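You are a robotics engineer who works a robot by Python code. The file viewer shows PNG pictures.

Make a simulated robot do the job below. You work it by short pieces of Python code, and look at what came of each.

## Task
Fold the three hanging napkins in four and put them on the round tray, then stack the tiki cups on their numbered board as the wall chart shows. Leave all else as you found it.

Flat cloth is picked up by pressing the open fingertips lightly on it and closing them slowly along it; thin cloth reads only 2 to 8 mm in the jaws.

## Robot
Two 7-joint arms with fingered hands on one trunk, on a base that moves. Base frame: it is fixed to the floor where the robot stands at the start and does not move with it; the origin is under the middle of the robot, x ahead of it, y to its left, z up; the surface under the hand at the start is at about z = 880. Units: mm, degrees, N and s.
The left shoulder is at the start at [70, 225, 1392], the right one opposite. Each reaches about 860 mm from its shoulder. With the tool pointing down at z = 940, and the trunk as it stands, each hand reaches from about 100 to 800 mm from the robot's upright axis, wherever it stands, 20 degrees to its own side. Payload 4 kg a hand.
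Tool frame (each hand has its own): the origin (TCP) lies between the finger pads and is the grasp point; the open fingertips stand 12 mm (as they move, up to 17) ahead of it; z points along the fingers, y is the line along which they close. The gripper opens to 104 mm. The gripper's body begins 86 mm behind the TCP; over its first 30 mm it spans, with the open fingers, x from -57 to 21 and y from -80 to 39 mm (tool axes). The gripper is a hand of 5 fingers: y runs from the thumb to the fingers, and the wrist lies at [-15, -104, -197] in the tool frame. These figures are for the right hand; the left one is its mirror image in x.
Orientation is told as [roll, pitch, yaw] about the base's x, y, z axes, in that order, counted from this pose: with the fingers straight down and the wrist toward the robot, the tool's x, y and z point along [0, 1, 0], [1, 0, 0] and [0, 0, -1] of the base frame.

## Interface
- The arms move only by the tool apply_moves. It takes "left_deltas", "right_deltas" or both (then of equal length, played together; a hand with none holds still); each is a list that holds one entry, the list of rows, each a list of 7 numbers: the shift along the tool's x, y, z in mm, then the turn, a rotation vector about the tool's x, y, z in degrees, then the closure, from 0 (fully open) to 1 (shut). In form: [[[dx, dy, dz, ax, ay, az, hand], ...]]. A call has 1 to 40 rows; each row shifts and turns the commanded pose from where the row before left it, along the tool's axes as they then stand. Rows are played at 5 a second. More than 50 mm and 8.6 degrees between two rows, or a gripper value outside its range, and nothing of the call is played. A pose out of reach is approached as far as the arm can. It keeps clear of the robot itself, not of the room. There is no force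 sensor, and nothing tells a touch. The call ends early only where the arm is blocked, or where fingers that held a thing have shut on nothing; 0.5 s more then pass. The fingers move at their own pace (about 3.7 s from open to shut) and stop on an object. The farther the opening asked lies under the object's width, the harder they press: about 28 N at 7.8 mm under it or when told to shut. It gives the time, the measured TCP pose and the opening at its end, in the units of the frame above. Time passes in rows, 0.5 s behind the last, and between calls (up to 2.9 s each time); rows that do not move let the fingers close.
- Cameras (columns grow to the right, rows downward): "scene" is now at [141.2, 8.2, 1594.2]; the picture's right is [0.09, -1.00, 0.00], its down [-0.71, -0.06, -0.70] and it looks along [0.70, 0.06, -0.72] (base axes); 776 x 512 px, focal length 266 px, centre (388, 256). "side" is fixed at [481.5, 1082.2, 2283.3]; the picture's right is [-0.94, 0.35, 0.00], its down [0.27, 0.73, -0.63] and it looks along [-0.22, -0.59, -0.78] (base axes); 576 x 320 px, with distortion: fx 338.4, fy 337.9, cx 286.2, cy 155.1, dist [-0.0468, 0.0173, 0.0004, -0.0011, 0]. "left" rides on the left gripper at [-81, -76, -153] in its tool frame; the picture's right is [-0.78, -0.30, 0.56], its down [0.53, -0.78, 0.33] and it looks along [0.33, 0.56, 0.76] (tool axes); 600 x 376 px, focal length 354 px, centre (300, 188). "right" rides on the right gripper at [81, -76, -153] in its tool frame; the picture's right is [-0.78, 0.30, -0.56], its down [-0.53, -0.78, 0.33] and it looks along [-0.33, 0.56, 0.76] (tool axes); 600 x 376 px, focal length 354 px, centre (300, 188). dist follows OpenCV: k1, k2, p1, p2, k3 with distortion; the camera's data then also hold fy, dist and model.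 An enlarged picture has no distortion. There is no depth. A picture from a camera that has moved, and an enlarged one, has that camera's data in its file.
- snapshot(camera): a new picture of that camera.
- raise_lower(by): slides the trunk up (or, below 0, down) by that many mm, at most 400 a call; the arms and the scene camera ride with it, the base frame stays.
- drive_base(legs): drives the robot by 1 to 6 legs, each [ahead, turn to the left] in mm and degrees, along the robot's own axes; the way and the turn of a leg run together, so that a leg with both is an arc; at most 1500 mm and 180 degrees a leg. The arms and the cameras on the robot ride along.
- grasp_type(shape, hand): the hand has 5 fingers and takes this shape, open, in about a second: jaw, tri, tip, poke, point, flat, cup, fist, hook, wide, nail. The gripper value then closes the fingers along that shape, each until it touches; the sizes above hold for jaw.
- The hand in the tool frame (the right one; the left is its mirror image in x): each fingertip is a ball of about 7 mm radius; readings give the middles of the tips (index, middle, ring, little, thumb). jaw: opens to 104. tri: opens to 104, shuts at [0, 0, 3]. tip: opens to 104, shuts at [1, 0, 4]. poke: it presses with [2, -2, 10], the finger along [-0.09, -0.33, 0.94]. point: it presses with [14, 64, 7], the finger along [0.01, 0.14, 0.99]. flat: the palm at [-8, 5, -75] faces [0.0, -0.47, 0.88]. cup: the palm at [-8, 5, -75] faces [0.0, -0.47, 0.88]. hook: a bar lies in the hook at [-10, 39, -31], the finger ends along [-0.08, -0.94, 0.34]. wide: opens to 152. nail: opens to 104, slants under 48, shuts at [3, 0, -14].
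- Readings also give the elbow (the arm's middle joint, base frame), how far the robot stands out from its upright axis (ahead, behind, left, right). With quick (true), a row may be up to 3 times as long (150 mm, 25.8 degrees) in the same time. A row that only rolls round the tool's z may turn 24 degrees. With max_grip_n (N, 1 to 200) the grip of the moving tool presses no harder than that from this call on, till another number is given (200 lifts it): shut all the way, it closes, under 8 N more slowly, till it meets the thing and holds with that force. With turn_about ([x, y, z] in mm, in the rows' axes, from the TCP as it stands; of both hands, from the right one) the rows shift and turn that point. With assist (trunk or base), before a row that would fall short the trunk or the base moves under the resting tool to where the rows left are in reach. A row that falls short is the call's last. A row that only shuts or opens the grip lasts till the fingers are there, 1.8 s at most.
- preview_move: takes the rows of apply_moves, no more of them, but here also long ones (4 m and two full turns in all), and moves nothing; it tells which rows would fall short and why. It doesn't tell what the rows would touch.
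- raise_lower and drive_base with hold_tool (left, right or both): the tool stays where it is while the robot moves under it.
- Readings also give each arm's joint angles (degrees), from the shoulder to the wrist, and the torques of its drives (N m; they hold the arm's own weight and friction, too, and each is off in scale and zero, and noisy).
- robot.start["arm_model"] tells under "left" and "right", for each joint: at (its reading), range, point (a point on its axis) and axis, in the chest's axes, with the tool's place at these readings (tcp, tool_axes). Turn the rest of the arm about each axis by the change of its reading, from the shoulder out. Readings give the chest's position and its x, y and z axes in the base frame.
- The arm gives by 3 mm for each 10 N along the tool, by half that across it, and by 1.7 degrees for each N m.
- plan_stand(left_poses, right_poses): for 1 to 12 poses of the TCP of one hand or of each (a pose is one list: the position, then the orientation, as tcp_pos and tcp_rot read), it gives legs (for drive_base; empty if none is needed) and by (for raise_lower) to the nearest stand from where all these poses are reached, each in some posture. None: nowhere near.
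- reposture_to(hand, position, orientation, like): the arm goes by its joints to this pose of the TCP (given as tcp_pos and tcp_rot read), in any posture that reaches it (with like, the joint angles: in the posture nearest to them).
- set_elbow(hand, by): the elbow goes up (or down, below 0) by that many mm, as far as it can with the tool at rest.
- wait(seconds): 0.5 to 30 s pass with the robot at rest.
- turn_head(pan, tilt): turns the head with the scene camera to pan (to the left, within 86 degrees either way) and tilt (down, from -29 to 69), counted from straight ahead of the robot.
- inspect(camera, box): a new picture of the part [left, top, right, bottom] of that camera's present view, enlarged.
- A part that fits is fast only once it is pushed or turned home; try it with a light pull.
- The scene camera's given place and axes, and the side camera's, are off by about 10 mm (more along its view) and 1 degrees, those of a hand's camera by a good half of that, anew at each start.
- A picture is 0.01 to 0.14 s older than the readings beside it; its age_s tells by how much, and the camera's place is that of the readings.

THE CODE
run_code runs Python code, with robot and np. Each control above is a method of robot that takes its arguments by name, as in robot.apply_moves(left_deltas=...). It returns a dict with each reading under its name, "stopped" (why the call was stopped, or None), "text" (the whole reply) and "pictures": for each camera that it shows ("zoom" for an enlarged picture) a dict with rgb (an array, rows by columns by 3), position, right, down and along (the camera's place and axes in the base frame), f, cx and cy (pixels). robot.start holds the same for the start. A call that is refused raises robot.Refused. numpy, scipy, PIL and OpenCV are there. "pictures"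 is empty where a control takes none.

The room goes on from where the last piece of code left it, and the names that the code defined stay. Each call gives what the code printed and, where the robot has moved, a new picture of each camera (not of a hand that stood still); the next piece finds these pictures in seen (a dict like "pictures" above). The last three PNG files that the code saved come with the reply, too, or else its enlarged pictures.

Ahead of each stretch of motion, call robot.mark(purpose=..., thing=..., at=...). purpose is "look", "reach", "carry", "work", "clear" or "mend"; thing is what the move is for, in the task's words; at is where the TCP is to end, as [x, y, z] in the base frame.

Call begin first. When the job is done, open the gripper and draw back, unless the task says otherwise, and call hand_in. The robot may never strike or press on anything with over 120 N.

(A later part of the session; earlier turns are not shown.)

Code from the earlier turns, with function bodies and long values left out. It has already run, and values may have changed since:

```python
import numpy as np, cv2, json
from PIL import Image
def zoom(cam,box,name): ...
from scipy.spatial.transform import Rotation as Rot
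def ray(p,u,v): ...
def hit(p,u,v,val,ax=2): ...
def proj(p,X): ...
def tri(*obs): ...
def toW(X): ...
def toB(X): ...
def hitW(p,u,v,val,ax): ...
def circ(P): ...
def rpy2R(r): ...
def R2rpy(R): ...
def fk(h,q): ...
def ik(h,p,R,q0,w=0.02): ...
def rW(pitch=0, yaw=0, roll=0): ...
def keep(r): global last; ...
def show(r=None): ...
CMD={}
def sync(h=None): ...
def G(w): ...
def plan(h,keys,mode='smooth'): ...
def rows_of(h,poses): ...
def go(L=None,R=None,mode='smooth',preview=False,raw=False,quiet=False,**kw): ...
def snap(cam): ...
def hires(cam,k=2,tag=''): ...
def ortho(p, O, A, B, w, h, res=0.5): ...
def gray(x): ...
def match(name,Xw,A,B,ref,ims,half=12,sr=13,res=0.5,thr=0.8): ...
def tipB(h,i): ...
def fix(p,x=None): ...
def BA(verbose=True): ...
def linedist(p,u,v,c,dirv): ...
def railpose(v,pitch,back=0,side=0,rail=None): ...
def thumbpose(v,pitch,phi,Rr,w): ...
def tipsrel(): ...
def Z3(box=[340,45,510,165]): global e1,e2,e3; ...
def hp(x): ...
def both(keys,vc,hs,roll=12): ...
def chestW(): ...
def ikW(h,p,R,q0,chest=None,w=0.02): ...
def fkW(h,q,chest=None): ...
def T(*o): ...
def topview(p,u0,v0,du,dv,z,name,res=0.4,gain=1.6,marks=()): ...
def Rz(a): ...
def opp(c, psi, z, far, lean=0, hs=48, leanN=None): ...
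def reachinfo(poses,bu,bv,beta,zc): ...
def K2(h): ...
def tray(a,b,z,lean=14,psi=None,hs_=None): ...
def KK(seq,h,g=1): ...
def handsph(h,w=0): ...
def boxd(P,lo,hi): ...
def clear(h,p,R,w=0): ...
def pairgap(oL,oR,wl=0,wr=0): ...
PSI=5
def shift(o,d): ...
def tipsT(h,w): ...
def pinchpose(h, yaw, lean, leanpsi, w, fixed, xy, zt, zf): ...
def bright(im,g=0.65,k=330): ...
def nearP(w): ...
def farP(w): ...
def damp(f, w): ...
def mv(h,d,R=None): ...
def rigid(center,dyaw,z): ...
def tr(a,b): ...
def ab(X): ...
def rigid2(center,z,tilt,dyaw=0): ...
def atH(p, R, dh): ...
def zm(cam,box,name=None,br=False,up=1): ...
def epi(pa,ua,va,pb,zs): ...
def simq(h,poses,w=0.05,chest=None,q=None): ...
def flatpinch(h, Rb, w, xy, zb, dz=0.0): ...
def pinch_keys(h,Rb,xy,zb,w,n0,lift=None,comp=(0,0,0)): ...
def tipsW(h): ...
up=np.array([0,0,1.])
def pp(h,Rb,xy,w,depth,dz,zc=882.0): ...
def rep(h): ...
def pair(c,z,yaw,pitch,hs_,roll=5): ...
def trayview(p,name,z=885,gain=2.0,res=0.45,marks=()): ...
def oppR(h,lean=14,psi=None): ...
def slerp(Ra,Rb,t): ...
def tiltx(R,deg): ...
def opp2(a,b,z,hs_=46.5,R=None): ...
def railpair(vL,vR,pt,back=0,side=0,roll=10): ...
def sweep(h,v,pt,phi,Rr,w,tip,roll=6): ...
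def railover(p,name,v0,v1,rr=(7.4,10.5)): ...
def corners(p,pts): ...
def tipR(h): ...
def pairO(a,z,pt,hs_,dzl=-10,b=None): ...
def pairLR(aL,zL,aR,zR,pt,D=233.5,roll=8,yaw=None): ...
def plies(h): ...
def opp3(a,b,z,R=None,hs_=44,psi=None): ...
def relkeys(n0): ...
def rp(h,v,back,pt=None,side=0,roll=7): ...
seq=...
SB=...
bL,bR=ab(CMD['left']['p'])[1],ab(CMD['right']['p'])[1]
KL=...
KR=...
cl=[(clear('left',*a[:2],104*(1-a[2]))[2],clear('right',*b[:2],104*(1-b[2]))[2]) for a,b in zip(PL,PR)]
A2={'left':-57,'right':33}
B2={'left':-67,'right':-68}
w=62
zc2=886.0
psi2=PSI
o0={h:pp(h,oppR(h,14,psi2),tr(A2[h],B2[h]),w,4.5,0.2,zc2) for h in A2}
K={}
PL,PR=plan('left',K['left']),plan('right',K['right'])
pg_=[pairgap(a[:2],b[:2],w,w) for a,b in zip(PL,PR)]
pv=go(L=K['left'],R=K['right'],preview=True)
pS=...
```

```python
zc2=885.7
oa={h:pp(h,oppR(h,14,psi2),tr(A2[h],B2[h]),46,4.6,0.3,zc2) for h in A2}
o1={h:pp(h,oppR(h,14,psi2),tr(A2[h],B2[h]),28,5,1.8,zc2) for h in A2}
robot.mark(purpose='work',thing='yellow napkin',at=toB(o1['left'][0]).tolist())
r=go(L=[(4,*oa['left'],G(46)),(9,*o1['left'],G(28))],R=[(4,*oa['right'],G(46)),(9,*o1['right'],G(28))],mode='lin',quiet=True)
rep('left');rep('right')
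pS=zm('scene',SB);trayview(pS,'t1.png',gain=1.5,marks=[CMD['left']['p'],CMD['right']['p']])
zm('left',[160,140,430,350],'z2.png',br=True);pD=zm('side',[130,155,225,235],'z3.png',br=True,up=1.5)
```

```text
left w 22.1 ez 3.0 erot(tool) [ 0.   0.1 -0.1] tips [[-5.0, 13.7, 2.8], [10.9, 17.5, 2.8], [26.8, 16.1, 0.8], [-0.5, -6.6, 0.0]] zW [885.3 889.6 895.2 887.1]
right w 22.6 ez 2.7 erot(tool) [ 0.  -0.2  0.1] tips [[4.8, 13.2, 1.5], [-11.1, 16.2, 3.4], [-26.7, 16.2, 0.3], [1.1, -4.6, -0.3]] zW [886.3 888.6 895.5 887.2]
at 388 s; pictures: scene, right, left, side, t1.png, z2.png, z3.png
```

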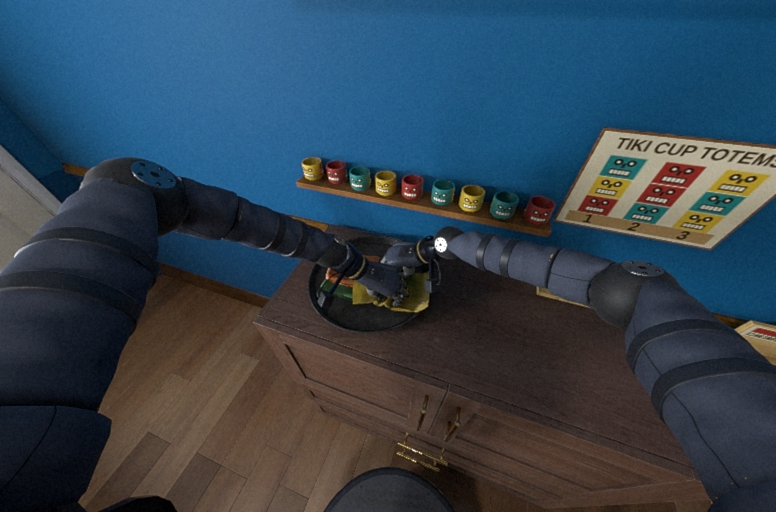

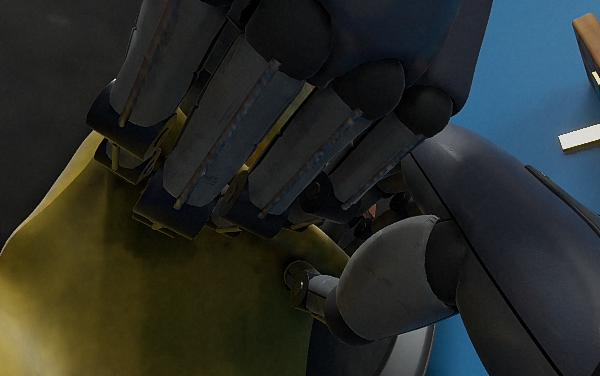

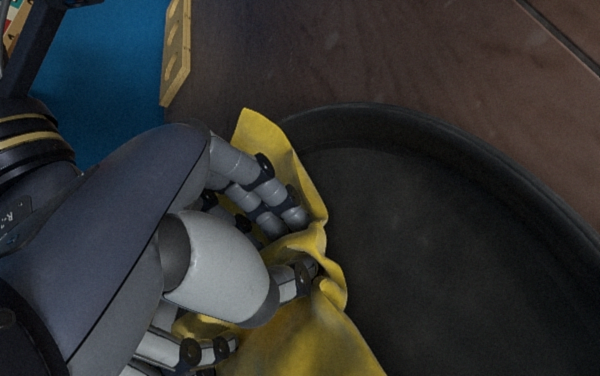

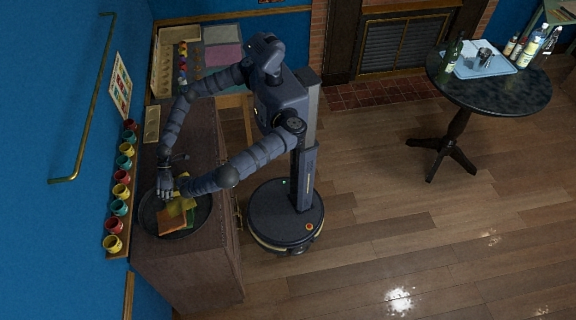

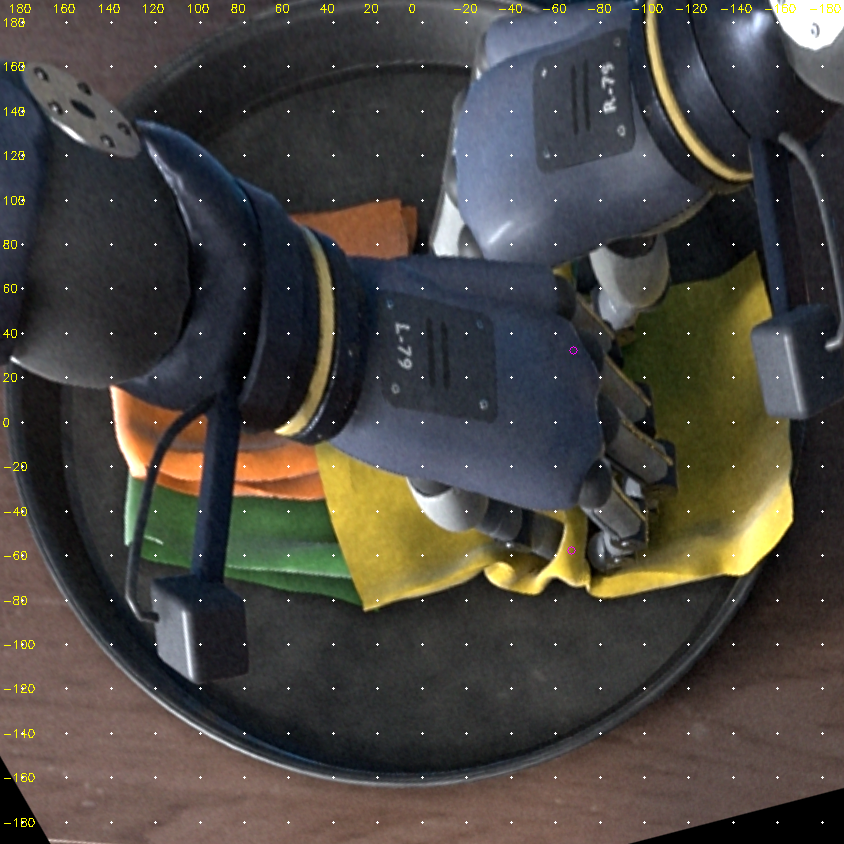

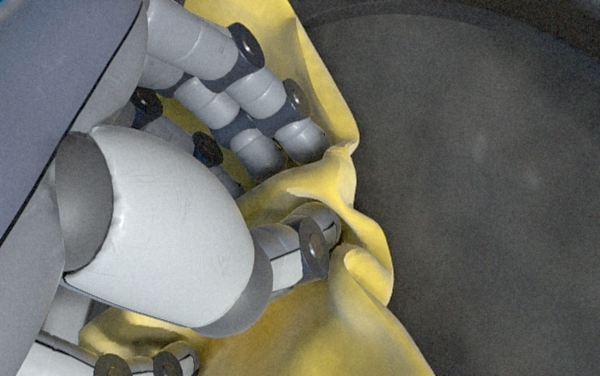

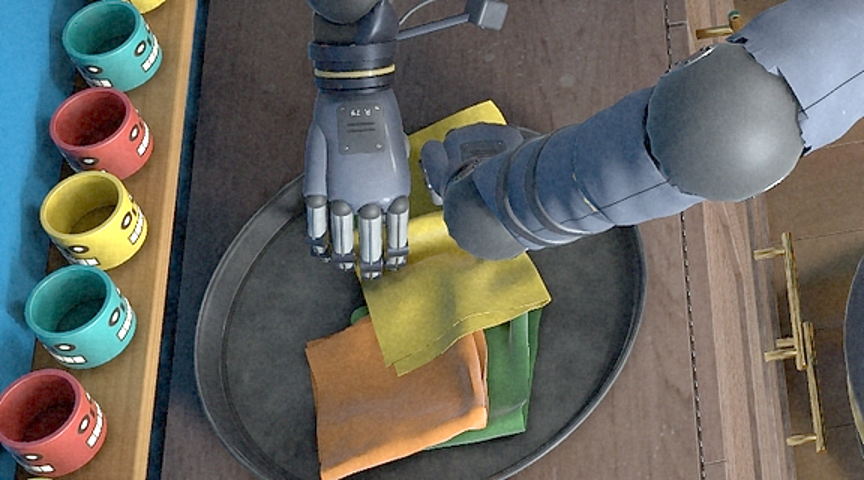

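```python
K={};RH={h:CMD[h]['R'] for h in A2};P0={h:CMD[h]['p'].copy() for h in A2}
for h,dg in (('left',4.5),('right',4.5)):
    p=P0[h];R1=tiltx(RH[h],dg)
    K[h]=[(5,p,R1,1),(8,p+1*up,R1,1),(11,p+10*up,R1,1),(15,p+42*up,RH[h],1)]
robot.mark(purpose='work',thing='yellow napkin',at=toB(K['left'][-1][1]).tolist())
r=go(L=K['left'],R=K['right'],mode='lin',quiet=True)
rep('left');rep('right');print(plies('left'),plies('right'))
pS=zm('scene',SB);trayview(pS,'t1.png',gain=1.5,marks=[CMD['left']['p'],CMD['right']['p']])
zm('left',[160,140,430,350],'z2.png',br=True);pD=zm('side',[130,155,225,235],'z3.png',br=True,up=1.5)
```

```text
left w 6.8 ez -0.1 erot(tool) [-0.1  0.   0.1] tips [[-6.5, 10.3, 3.8], [11.1, 11.3, 2.8], [27.9, 7.5, -0.1], [-1.4, -4.1, 1.0]] zW [922.6 927.9 934.4 925.1]
right w 6.8 ez -0.3 erot(tool) [-0.1 -0.   0.1] tips [[6.0, 9.3, 3.8], [-11.4, 9.2, 2.6], [-28.8, 4.5, 0.3], [1.1, -4.3, 1.2]] zW [922.4 927.8 933.7 924.7]
(np.float64(15.5), np.float64(19.9)) (np.float64(14.7), np.float64(18.5))
at 392 s; pictures: scene, right, left, side, t1.png, z2.png, z3.png
```

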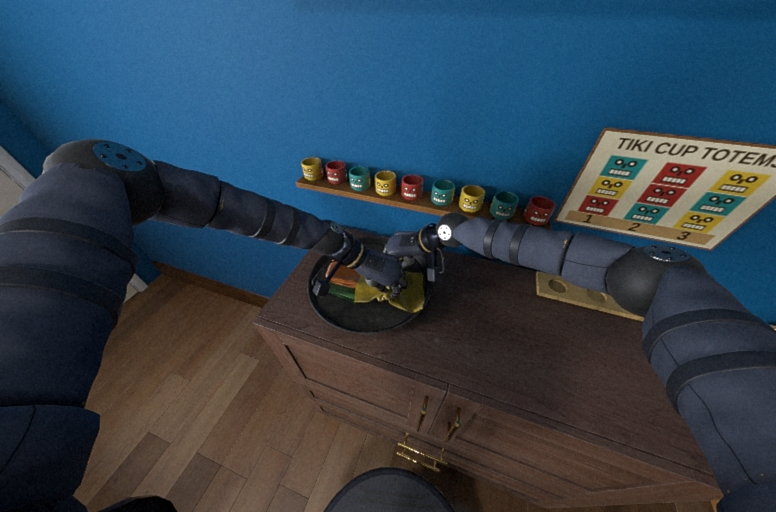

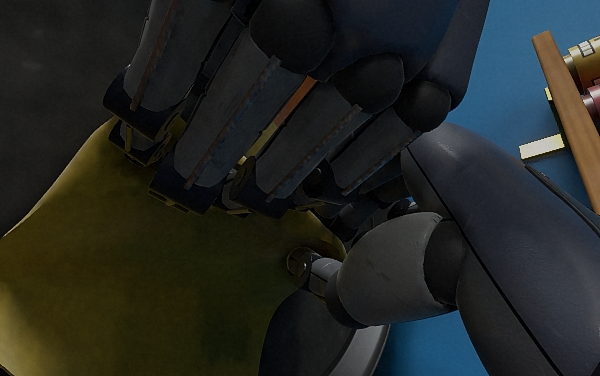

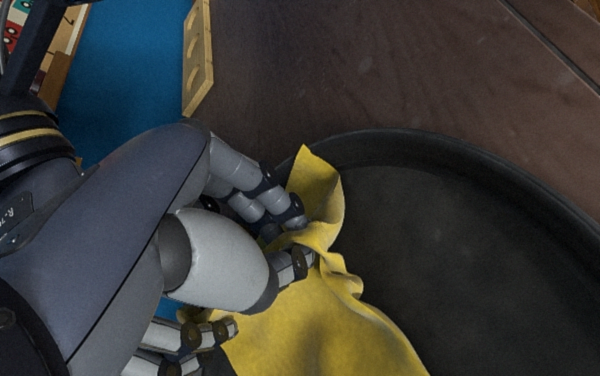

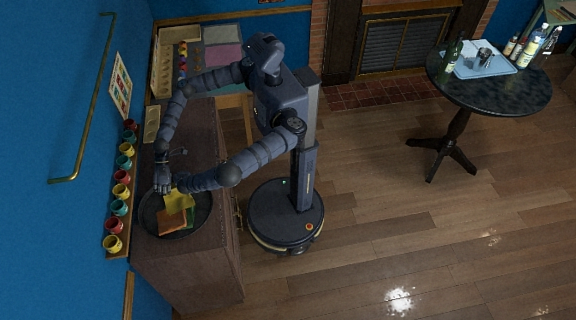

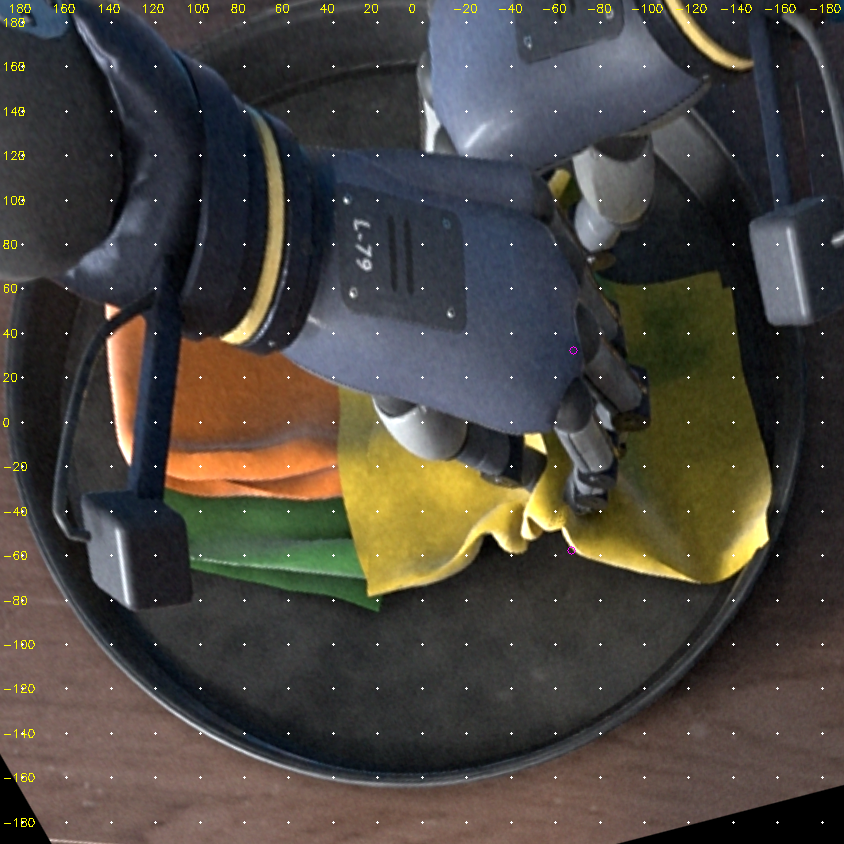

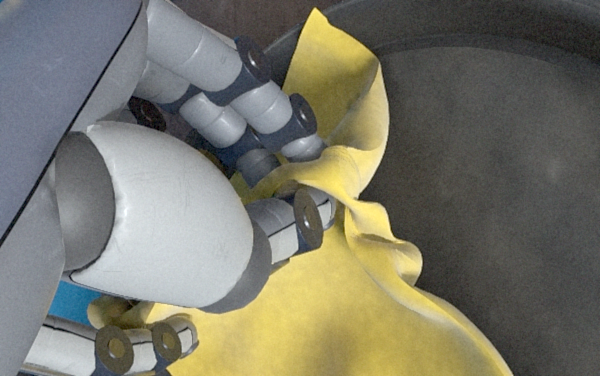

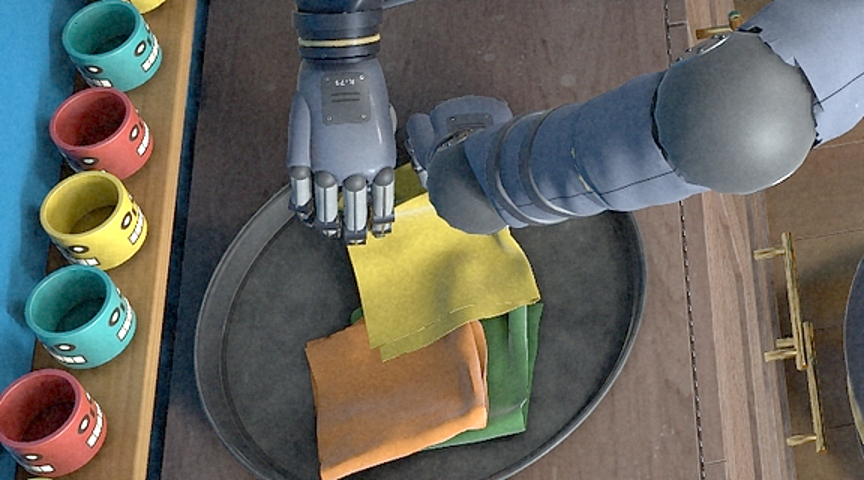

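```python
import inspect as _i
show()
print(CMD)
```

```text
t 391.5 stopped None
left W [603.1 188.2 933.8] rpyW [ 14.1  -5.7 -86.5] w 6.8 q [ 101.   23. -139.   87.   -1.   24.   64.] tips [[-6.5, 10.3, 3.8], [11.1, 11.3, 2.8], [-1.4, -4.1, 1.0]]
right W [692.5 194.4 933.6] rpyW [-14.1  -5.7  96.3] w 6.8 q [  78.   19. -100.   69.  102.  -31.  -46.] tips [[6.0, 9.3, 3.8], [-11.4, 9.2, 2.6], [1.1, -4.3, 1.2]]
chest W [  90.7    8.  1277.5] hdg 14.739999999999998
{'left': {'p': array([603.2, 187.2, 933.9]), 'R': array([[ 1. ,  0.1,  0.2],
       [ 0.1, -1. , -0.1],
       [ 0.2,  0.1, -1. ]]), 'g': 1.0}, 'right': {'p': array([692.9, 194.1, 933.9]), 'R': array([[-1. , -0.1,  0.2],
       [-0.1,  1. ,  0.1],
       [-0.2,  0.1, -1. ]]), 'g': 1.0}}
at 392 s; pictures: none, as the robot has not moved
```

```python
p1=zm('scene',[285,200,485,350],'a.png',br=True,up=1)
p2=zm('side',[120,140,235,240],'b.png',br=True)
s=robot.snapshot(camera='scene')['pictures']['scene'];Image.fromarray(s['rgb']).save('c.png')
print(p1['rgb'].shape)
```

```text
(512, 776, 3)
at 392 s; pictures: a.png, b.png, c.png
```

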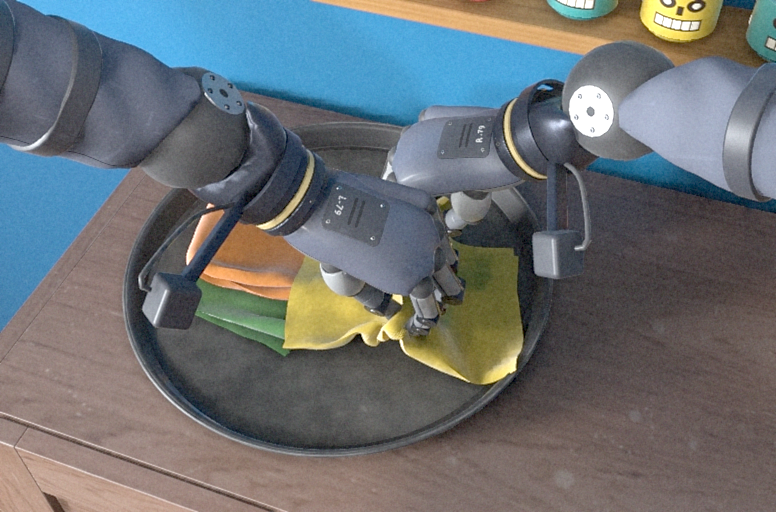

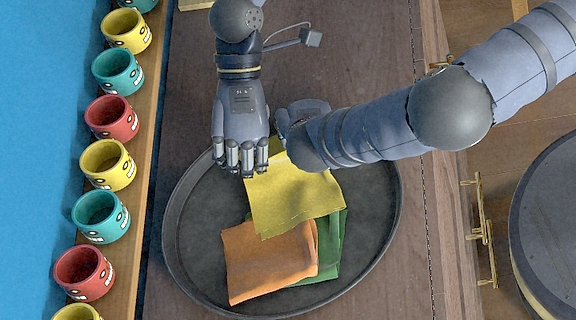

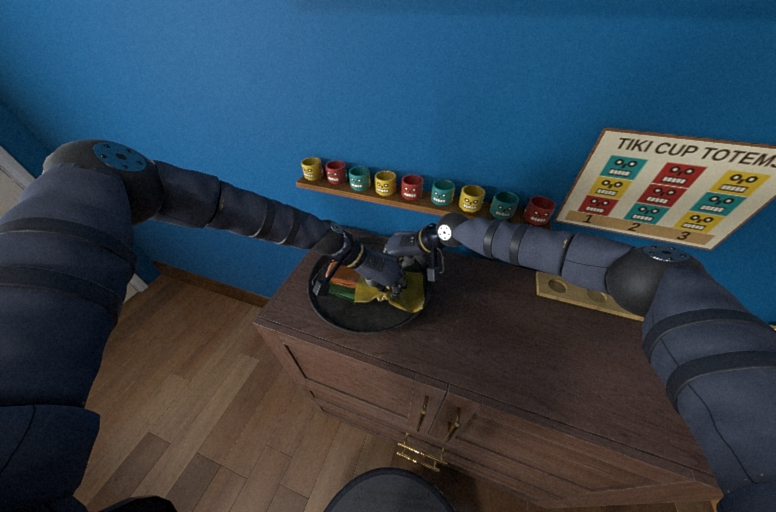

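```python
seq=[(4,opp3(-11,-66,975,hs_=45.2)),(9,opp3(-9,-85,1020,hs_=45.4))]
for n,o in seq: print(n,[clear(h,o[h][0],o[h][1],5) for h in o])
pv=go(L=KK(seq,'left'),R=KK(seq,'right'),preview=True)
if 'every row' in pv['text']:
    robot.mark(purpose='work',thing='yellow napkin',at=toB(seq[-1][1]['right'][0]).tolist())
    r=go(L=KK(seq,'left'),R=KK(seq,'right'))
    print(plies('left'),plies('right'))
    p1=zm('scene',[285,200,485,350],'a.png',br=True,up=1)
    p2=zm('side',[120,140,235,240],'b.png',br=True)
```

```text
4 [(148, 213, 89), (65, 125, 95)]
9 [(142, 210, 116), (54, 121, 122)]
rows 9 {'left': (np.float64(11.9), np.float64(0.0)), 'right': (np.float64(12.0), np.float64(0.0))}
every row is in reach
left fingertips at the last pose, as now bent (base frame): [[622.0, 57.0, 1015.0], [638.0, 54.0, 1021.0], [654.0, 57.0, 1027.0], [665.0, 57.0, 1042.0], [627.0, 70.0, 1018.0]]
right fingertips at the last pose, as now bent (base frame): [[714.0, 70.0, 1015.0], [730.0, 68.0, 1020.0], [746.0, 62.0, 1027.0], [757.0, 62.0, 1042.0], [717.0, 54.0, 1018.0]]
left err [-0.1  0.4  0. ] [-0.  -0.  -0.1]
right err [-0.   0.1  0.1] [ 0.1 -0.  -0.1]
t 393.9 stopped None
left W [ 608.1  170.  1020. ] rpyW [ 14.1  -5.6 -86.5] w 6.8 q [ 113.   22. -139.   92.   -3.   26.   76.] tips [[-6.5, 10.3, 3.8], [11.1, 11.3, 2.8], [-1.4, -4.1, 1.0]]
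right W [ 698.7  177.6 1020.1] rpyW [-14.1  -5.7  96.3] w 6.8 q [ 87.  24. -98.  76. 104. -37. -41.] tips [[6.0, 9.3, 3.8], [-11.4, 9.2, 2.6], [1.1, -4.3, 1.2]]
chest W [  90.8    7.6 1276.6] hdg 14.739999999999998
(np.float64(15.5), np.float64(19.9)) (np.float64(14.7), np.float64(18.5))
at 394 s; pictures: scene, right, left, side, a.png, b.png
```

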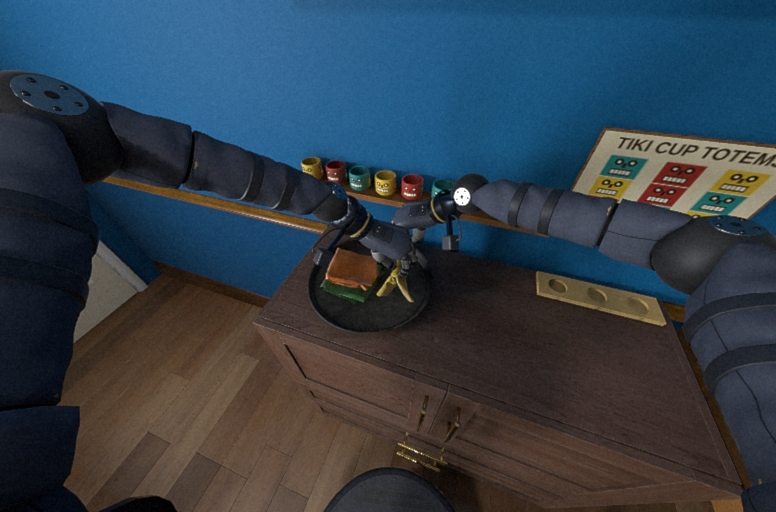

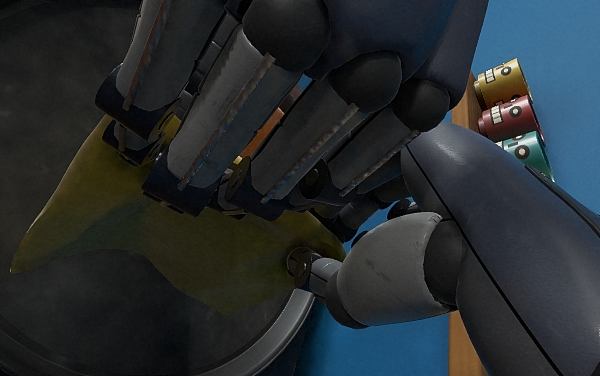

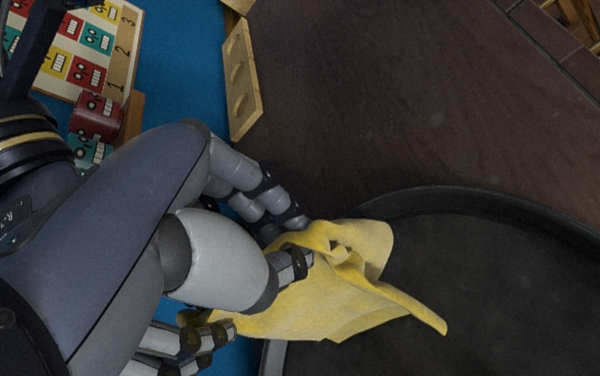

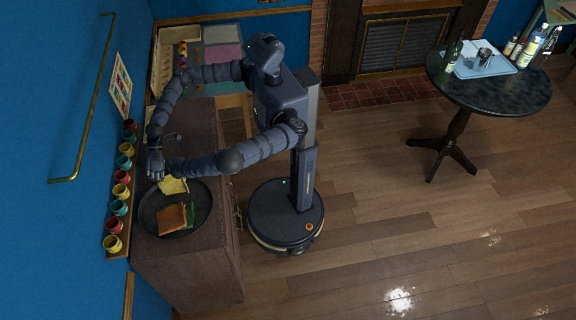

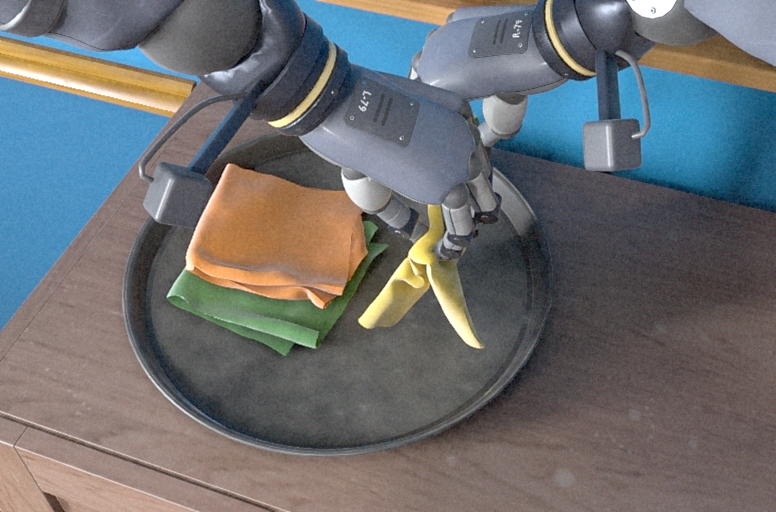

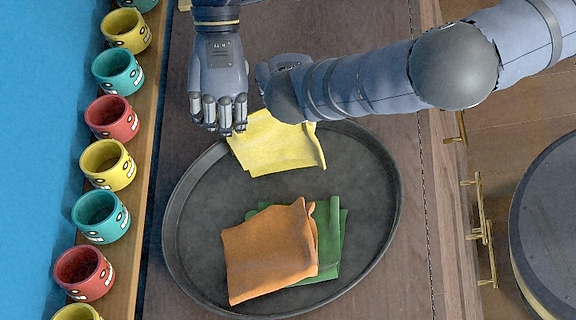

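```python
pS=zm('scene',[355,240,435,320],'a.png',br=True)
pD=zm('side',[150,165,205,205],'b.png',br=True)
pL=zm('left',[200,190,500,376],'c.png',br=True)
print(pS['rgb'].shape,pD['rgb'].shape,pL['rgb'].shape)
```

```text
(512, 776, 3) (320, 576, 3) (376, 600, 3)
at 395 s; pictures: a.png, b.png, c.png
```

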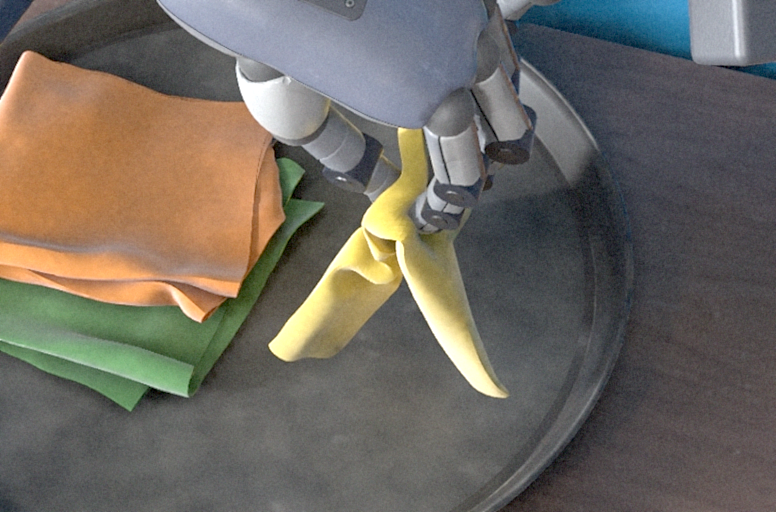

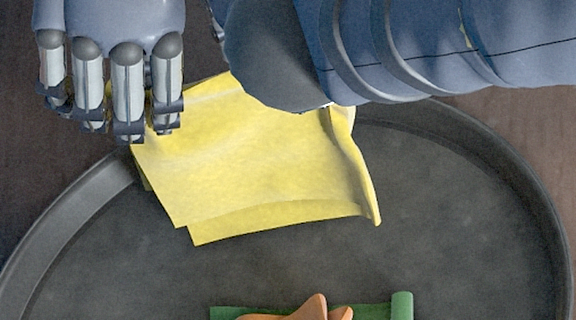

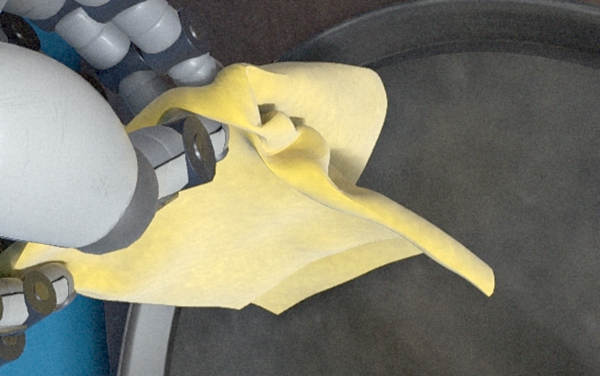

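```python
for nm,o in [('near+',[(pS,270,347),(pD,381,225),(pL,492,296)]),('far+ inner',[(pD,193,246),(pL,278,315)]),('far+ outer',[(pD,175,228),(pL,240,310)]),('near-',[(pS,507,396),(pL,385,85)])]:
    X,e=T(*o);print(nm,ab(X),X[2].round(1),e)
pR=zm('right',[0,100,360,330],'c.png',br=True)
Image.fromarray(np.clip(pR['rgb'].astype(float)*3,0,255).astype(np.uint8)).save('c.png')
```

```text
near+ [-73.3 -34.8 932. ] 932.0 [3.3, 4.2, 4.0]
far+ inner [ 38.2 -68.1 901.7] 901.7 [0.2, 0.2]
far+ outer [ 44.3 -72.5 917.4] 917.4 [0.0, 0.0]
near- [ -49.7 -129.8  897.5] 897.5 [1.8, 1.8]
at 395 s; pictures: c.png
```

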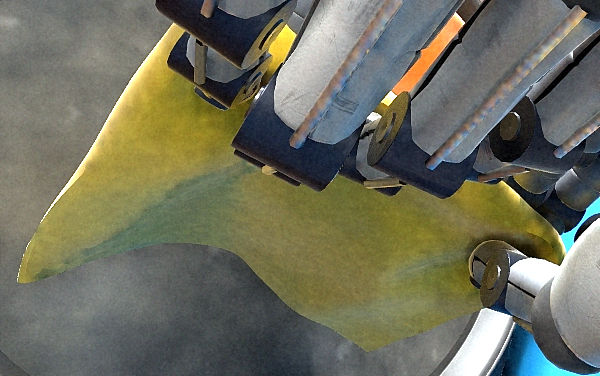

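```python
X,e=T((pS,507,396),(pR,21,283));print('near-',ab(X),X[2].round(1),e)
for a_ in (35,45,55):
    # far corner on its ray
    for z in np.arange(880,960,1.):
        Y=hitW(fix(pR),368,350,z,2)
        if abs(ab(Y)[0]-a_)<0.7: print(a_,ab(Y),z);break
print({h:[j['range'] for j in robot.start['arm_model'][h]['joints']] if 'joints' in robot.start['arm_model'][h] else robot.start['arm_model'][h].keys() for h in ('left','right')})
def RT(deg):
    # tilt both hands about the a axis so that the fingers point toward -b
    ax=Rz(psi2)@np.array([1.,0,0]);Q=Rot.from_rotvec(-ax*np.radians(deg)).as_matrix()
    return {h:Q@RH[h] for h in RH}
print(RT(20)['left'][:,2],RH['left'][:,2])
```

```text
near- [ -53.  -130.6  905.5] 905.5 [0.1, 0.1]
45 [  45.1 -109.7  956. ] 956.0
55 [  55.2 -104.2  941. ] 941.0
{'left': dict_keys(['at', 'range', 'point', 'axis', 'slides', 'tcp', 'tool_axes']), 'right': dict_keys(['at', 'range', 'point', 'axis', 'slides', 'tcp', 'tool_axes'])}
[ 0.3 -0.4 -0.9] [ 0.2 -0.1 -1. ]
at 395 s; pictures: none, as the robot has not moved
```

```python
A=-6
seq=[(5,opp3(A,-126,1014,R=RT(20),hs_=45.4)),(8,opp3(A,-106,990,R=RT(20),hs_=45.4)),(11,opp3(A,-77,962,R=RT(20),hs_=45.4)),(14,opp3(A,-48,937,R=RT(20),hs_=45.4)),(17,opp3(A,-24,919,R=RT(20),hs_=45.4))]
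for n,o in seq: print(n,[clear(h,o[h][0],o[h][1],5) for h in o],round(pairgap(o['left'],o['right'],5,5)))
pv=go(L=KK(seq,'left'),R=KK(seq,'right'),preview=True)
print(robot.start['arm_model']['left']['range'],robot.start['arm_model']['right']['range'])
```

```text
5 [(137, 204, 102), (51, 115, 104)] 9
8 [(140, 206, 85), (58, 117, 88)] 9
11 [(145, 208, 78), (64, 119, 84)] 9
14 [(154, 211, 84), (67, 122, 91)] 9
17 [(161, 213, 72), (69, 124, 89)] 9
rows 17 {'left': (np.float64(13.9), np.float64(5.4)), 'right': (np.float64(13.9), np.float64(5.4))}
every row is in reach
left fingertips at the last pose, as now bent (base frame): [[630.0, 116.0, 918.0], [646.0, 116.0, 923.0], [662.0, 121.0, 928.0], [673.0, 125.0, 942.0], [635.0, 130.0, 916.0]]
right fingertips at the last pose, as now bent (base frame): [[722.0, 128.0, 911.0], [738.0, 128.0, 916.0], [754.0, 125.0, 924.0], [766.0, 130.0, 938.0], [725.0, 115.0, 919.0]]
[[-66.0, 170.0], [-23.0, 147.0], [-147.0, 147.0], [2.0, 144.0], [-164.0, 164.0], [-115.0, 115.0], [-172.0, 172.0]] [[-66.0, 170.0], [-23.0, 147.0], [-147.0, 147.0], [2.0, 144.0], [-164.0, 164.0], [-115.0, 115.0], [-172.0, 172.0]]
at 395 s; pictures: scene, side
```

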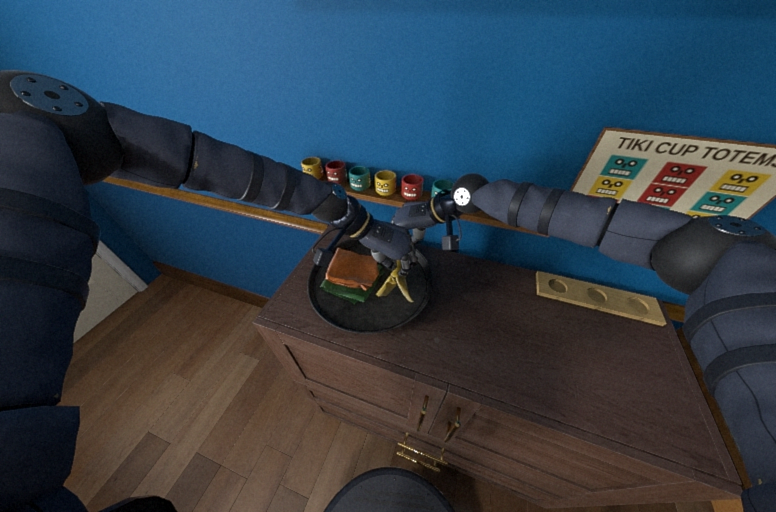

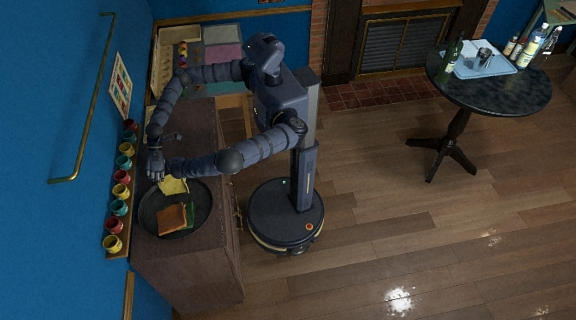

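```python
seq[-1]=(17,opp3(A,-24,921,R=RT(20),hs_=45.4))
robot.mark(purpose='carry',thing='yellow napkin',at=toB(seq[-1][1]['right'][0]).tolist())
r=go(L=KK(seq,'left'),R=KK(seq,'right'))
print(plies('left'),plies('right'))
p1=zm('scene',[305,230,465,340],'a.png',br=True,up=1)
p2=zm('side',[130,155,225,235],'b.png',br=True)
Image.fromarray(np.clip(r['pictures']['right']['rgb'].astype(float)*2.5,0,255).astype(np.uint8)).save('c.png')
```

```text
left err [-0.5  0.8 -0.2] [-0.1 -0.2  0.1]
right err [ 0.1  0.6 -1.1] [-0.2  0.1  0. ]
t 398.7 stopped None
left W [605.4 231.4 920.8] rpyW [ 14.8 -25.7 -86.5] w 4.9 q [  82.   37. -119.   74.    0.   44.   51.] tips [[-6.0, 8.7, 4.2], [10.6, 9.9, 3.6], [-0.3, -4.0, 1.8]]
right W [696.5 239.1 919.9] rpyW [-13.5  14.6  96.5] w 3.9 q [  81.   -3. -104.   45.   97.  -49.  -41.] tips [[6.0, 8.2, 3.6], [-10.2, 8.4, 4.2], [1.1, -4.3, 1.2]]
chest W [  90.8    8.1 1276.1] hdg 14.739999999999998
(np.float64(14.1), np.float64(17.8)) (np.float64(13.6), np.float64(17.3))
Traceback (most recent call last):
  File "code188", line 7, in <module>
    Image.fromarray(np.clip(r['pictures']['right']['rgb'].astype(float)*2.5,0,255).astype(np.uint8)).save('c.png')
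                            ~~~~~~~~~~~~~^^^^^^^^^
KeyError: 'right'
at 399 s; pictures: scene, right, left, side, a.png, b.png
```

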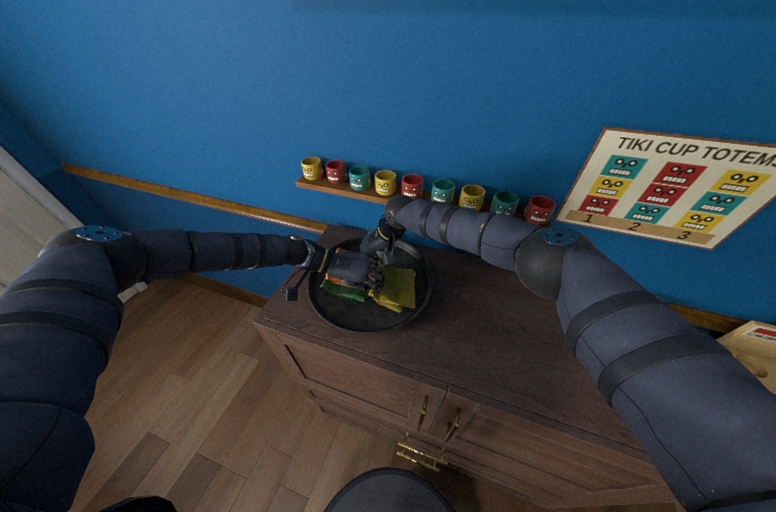

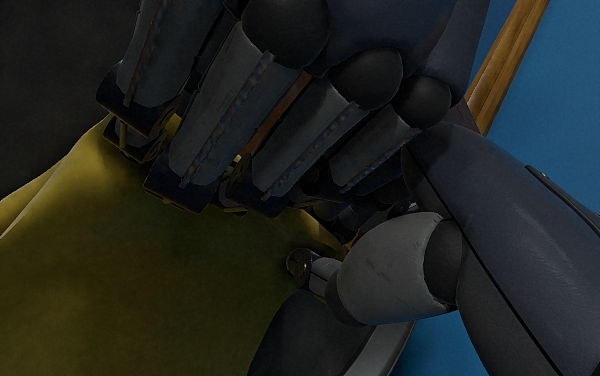

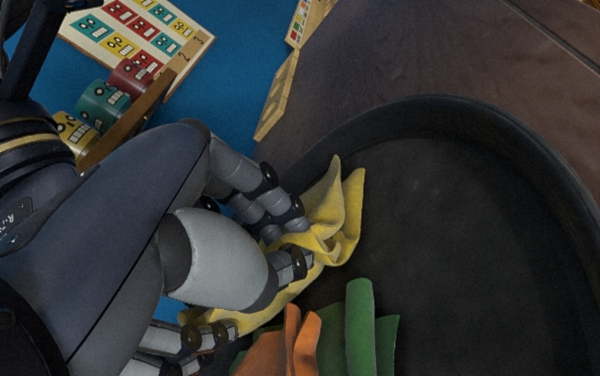

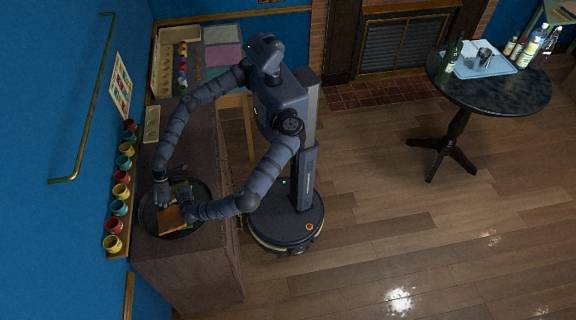

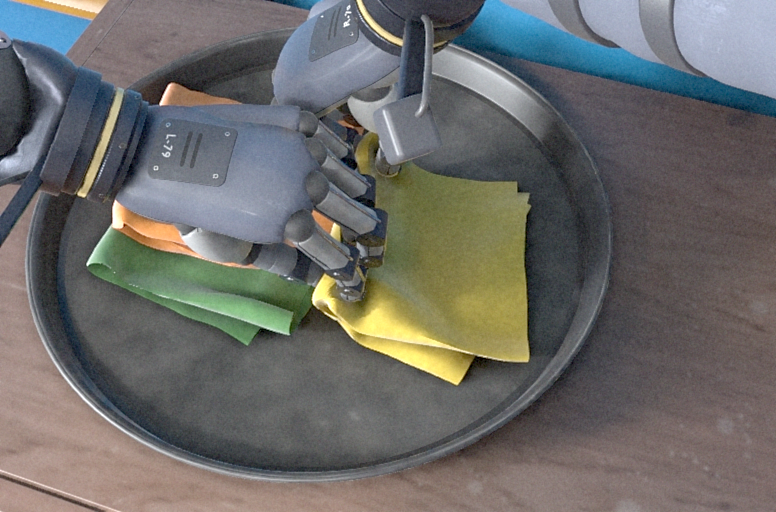

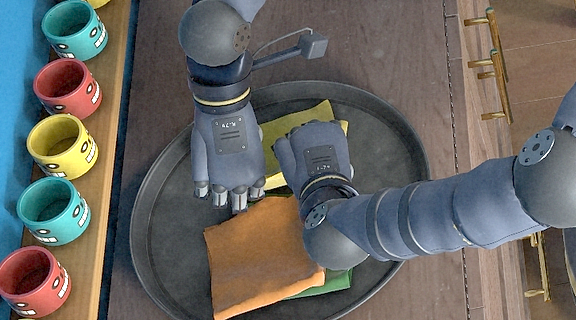

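```python
o=trayview(p1,'a.png',z=892,gain=2.2,marks=[CMD['left']['p'],CMD['right']['p']])
pL=zm('left',[150,130,450,376],'b.png',br=True)
```

```text
at 399 s; pictures: a.png, b.png
```

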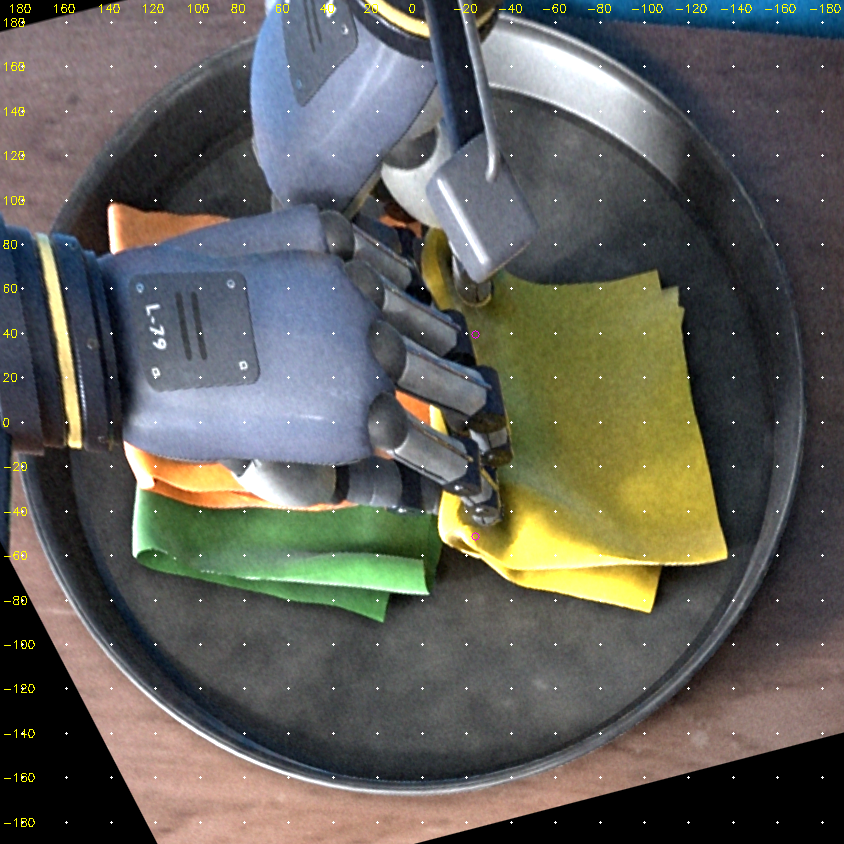

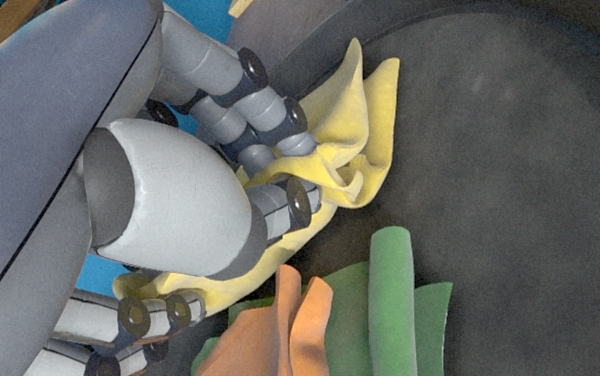

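```python
R20=RT(20)
relp=[(3,(-21,922,20)),(6,(-4,933,28)),(9,(20,953,34)),(14,(38,1010,44))]
Lk=[];Rk=[]
for n,(b_,z_,w_) in relp:
    o=opp3(A,b_,z_,R=R20,hs_=45.4+(4 if n>8 else 0)+(8 if n>12 else 0));Lk.append((n,*o['left'],G(w_)));Rk.append((n,*o['right'],G(w_)))
    print(n,[clear(h,o[h][0],o[h][1],w_) for h in o],round(pairgap(o['left'],o['right'],w_,w_)))
pv=go(L=Lk,R=Rk,preview=True)
if 'every row' in pv['text']:
    robot.mark(purpose='clear',thing='yellow napkin',at=toB(Rk[-1][1]).tolist())
    r=go(L=Lk,R=Rk)
    p1=zm('scene',[305,230,465,340],'a.png',br=True,up=1)
    p2=zm('side',[130,155,225,235],'b.png',br=True)
    o=trayview(p1,'c.png',z=892,gain=2.2)
```

```text
3 [(160, 213, 76), (69, 125, 90)] 9
6 [(157, 214, 77), (71, 127, 91)] 9
9 [(158, 220, 72), (69, 125, 87)] 17
14 [(162, 229, 103), (57, 119, 115)] 32
rows 14 {'left': (np.float64(14.7), np.float64(0.0)), 'right': (np.float64(14.7), np.float64(0.0))}
every row is in reach
left fingertips at the last pose, as now bent (base frame): [[622.0, 180.0, 1009.0], [639.0, 180.0, 1014.0], [655.0, 185.0, 1019.0], [666.0, 189.0, 1033.0], [629.0, 193.0, 1008.0]]
right fingertips at the last pose, as now bent (base frame): [[739.0, 188.0, 1002.0], [755.0, 187.0, 1006.0], [771.0, 185.0, 1015.0], [783.0, 190.0, 1029.0], [742.0, 175.0, 1010.0]]
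left err [ 0.1  0.4 -0.1] [-0.  -0.1  0.1]
right err [ 0.   0.5 -0.7] [-0.1 -0.   0.1]
t 402.4 stopped None
left W [ 588.6  291.7 1009.9] rpyW [ 14.7 -25.6 -86.5] w 44.5 q [  95.   47. -123.   81.   -2.   50.   58.] tips [[-5.9, 29.0, 3.9], [11.1, 28.7, 4.0], [0.2, -29.7, 2.6]]
right W [ 702.9  301.8 1009.3] rpyW [-13.6  14.5  96.5] w 43.9 q [ 84. -20. -89.  18.  94. -62. -52.] tips [[6.3, 29.3, 3.7], [-10.4, 29.3, 4.0], [-0.1, -30.0, 2.1]]
chest W [  91.1    7.9 1278.2] hdg 14.739999999999998
at 402 s; pictures: scene, right, left, side, a.png, b.png, c.png
```

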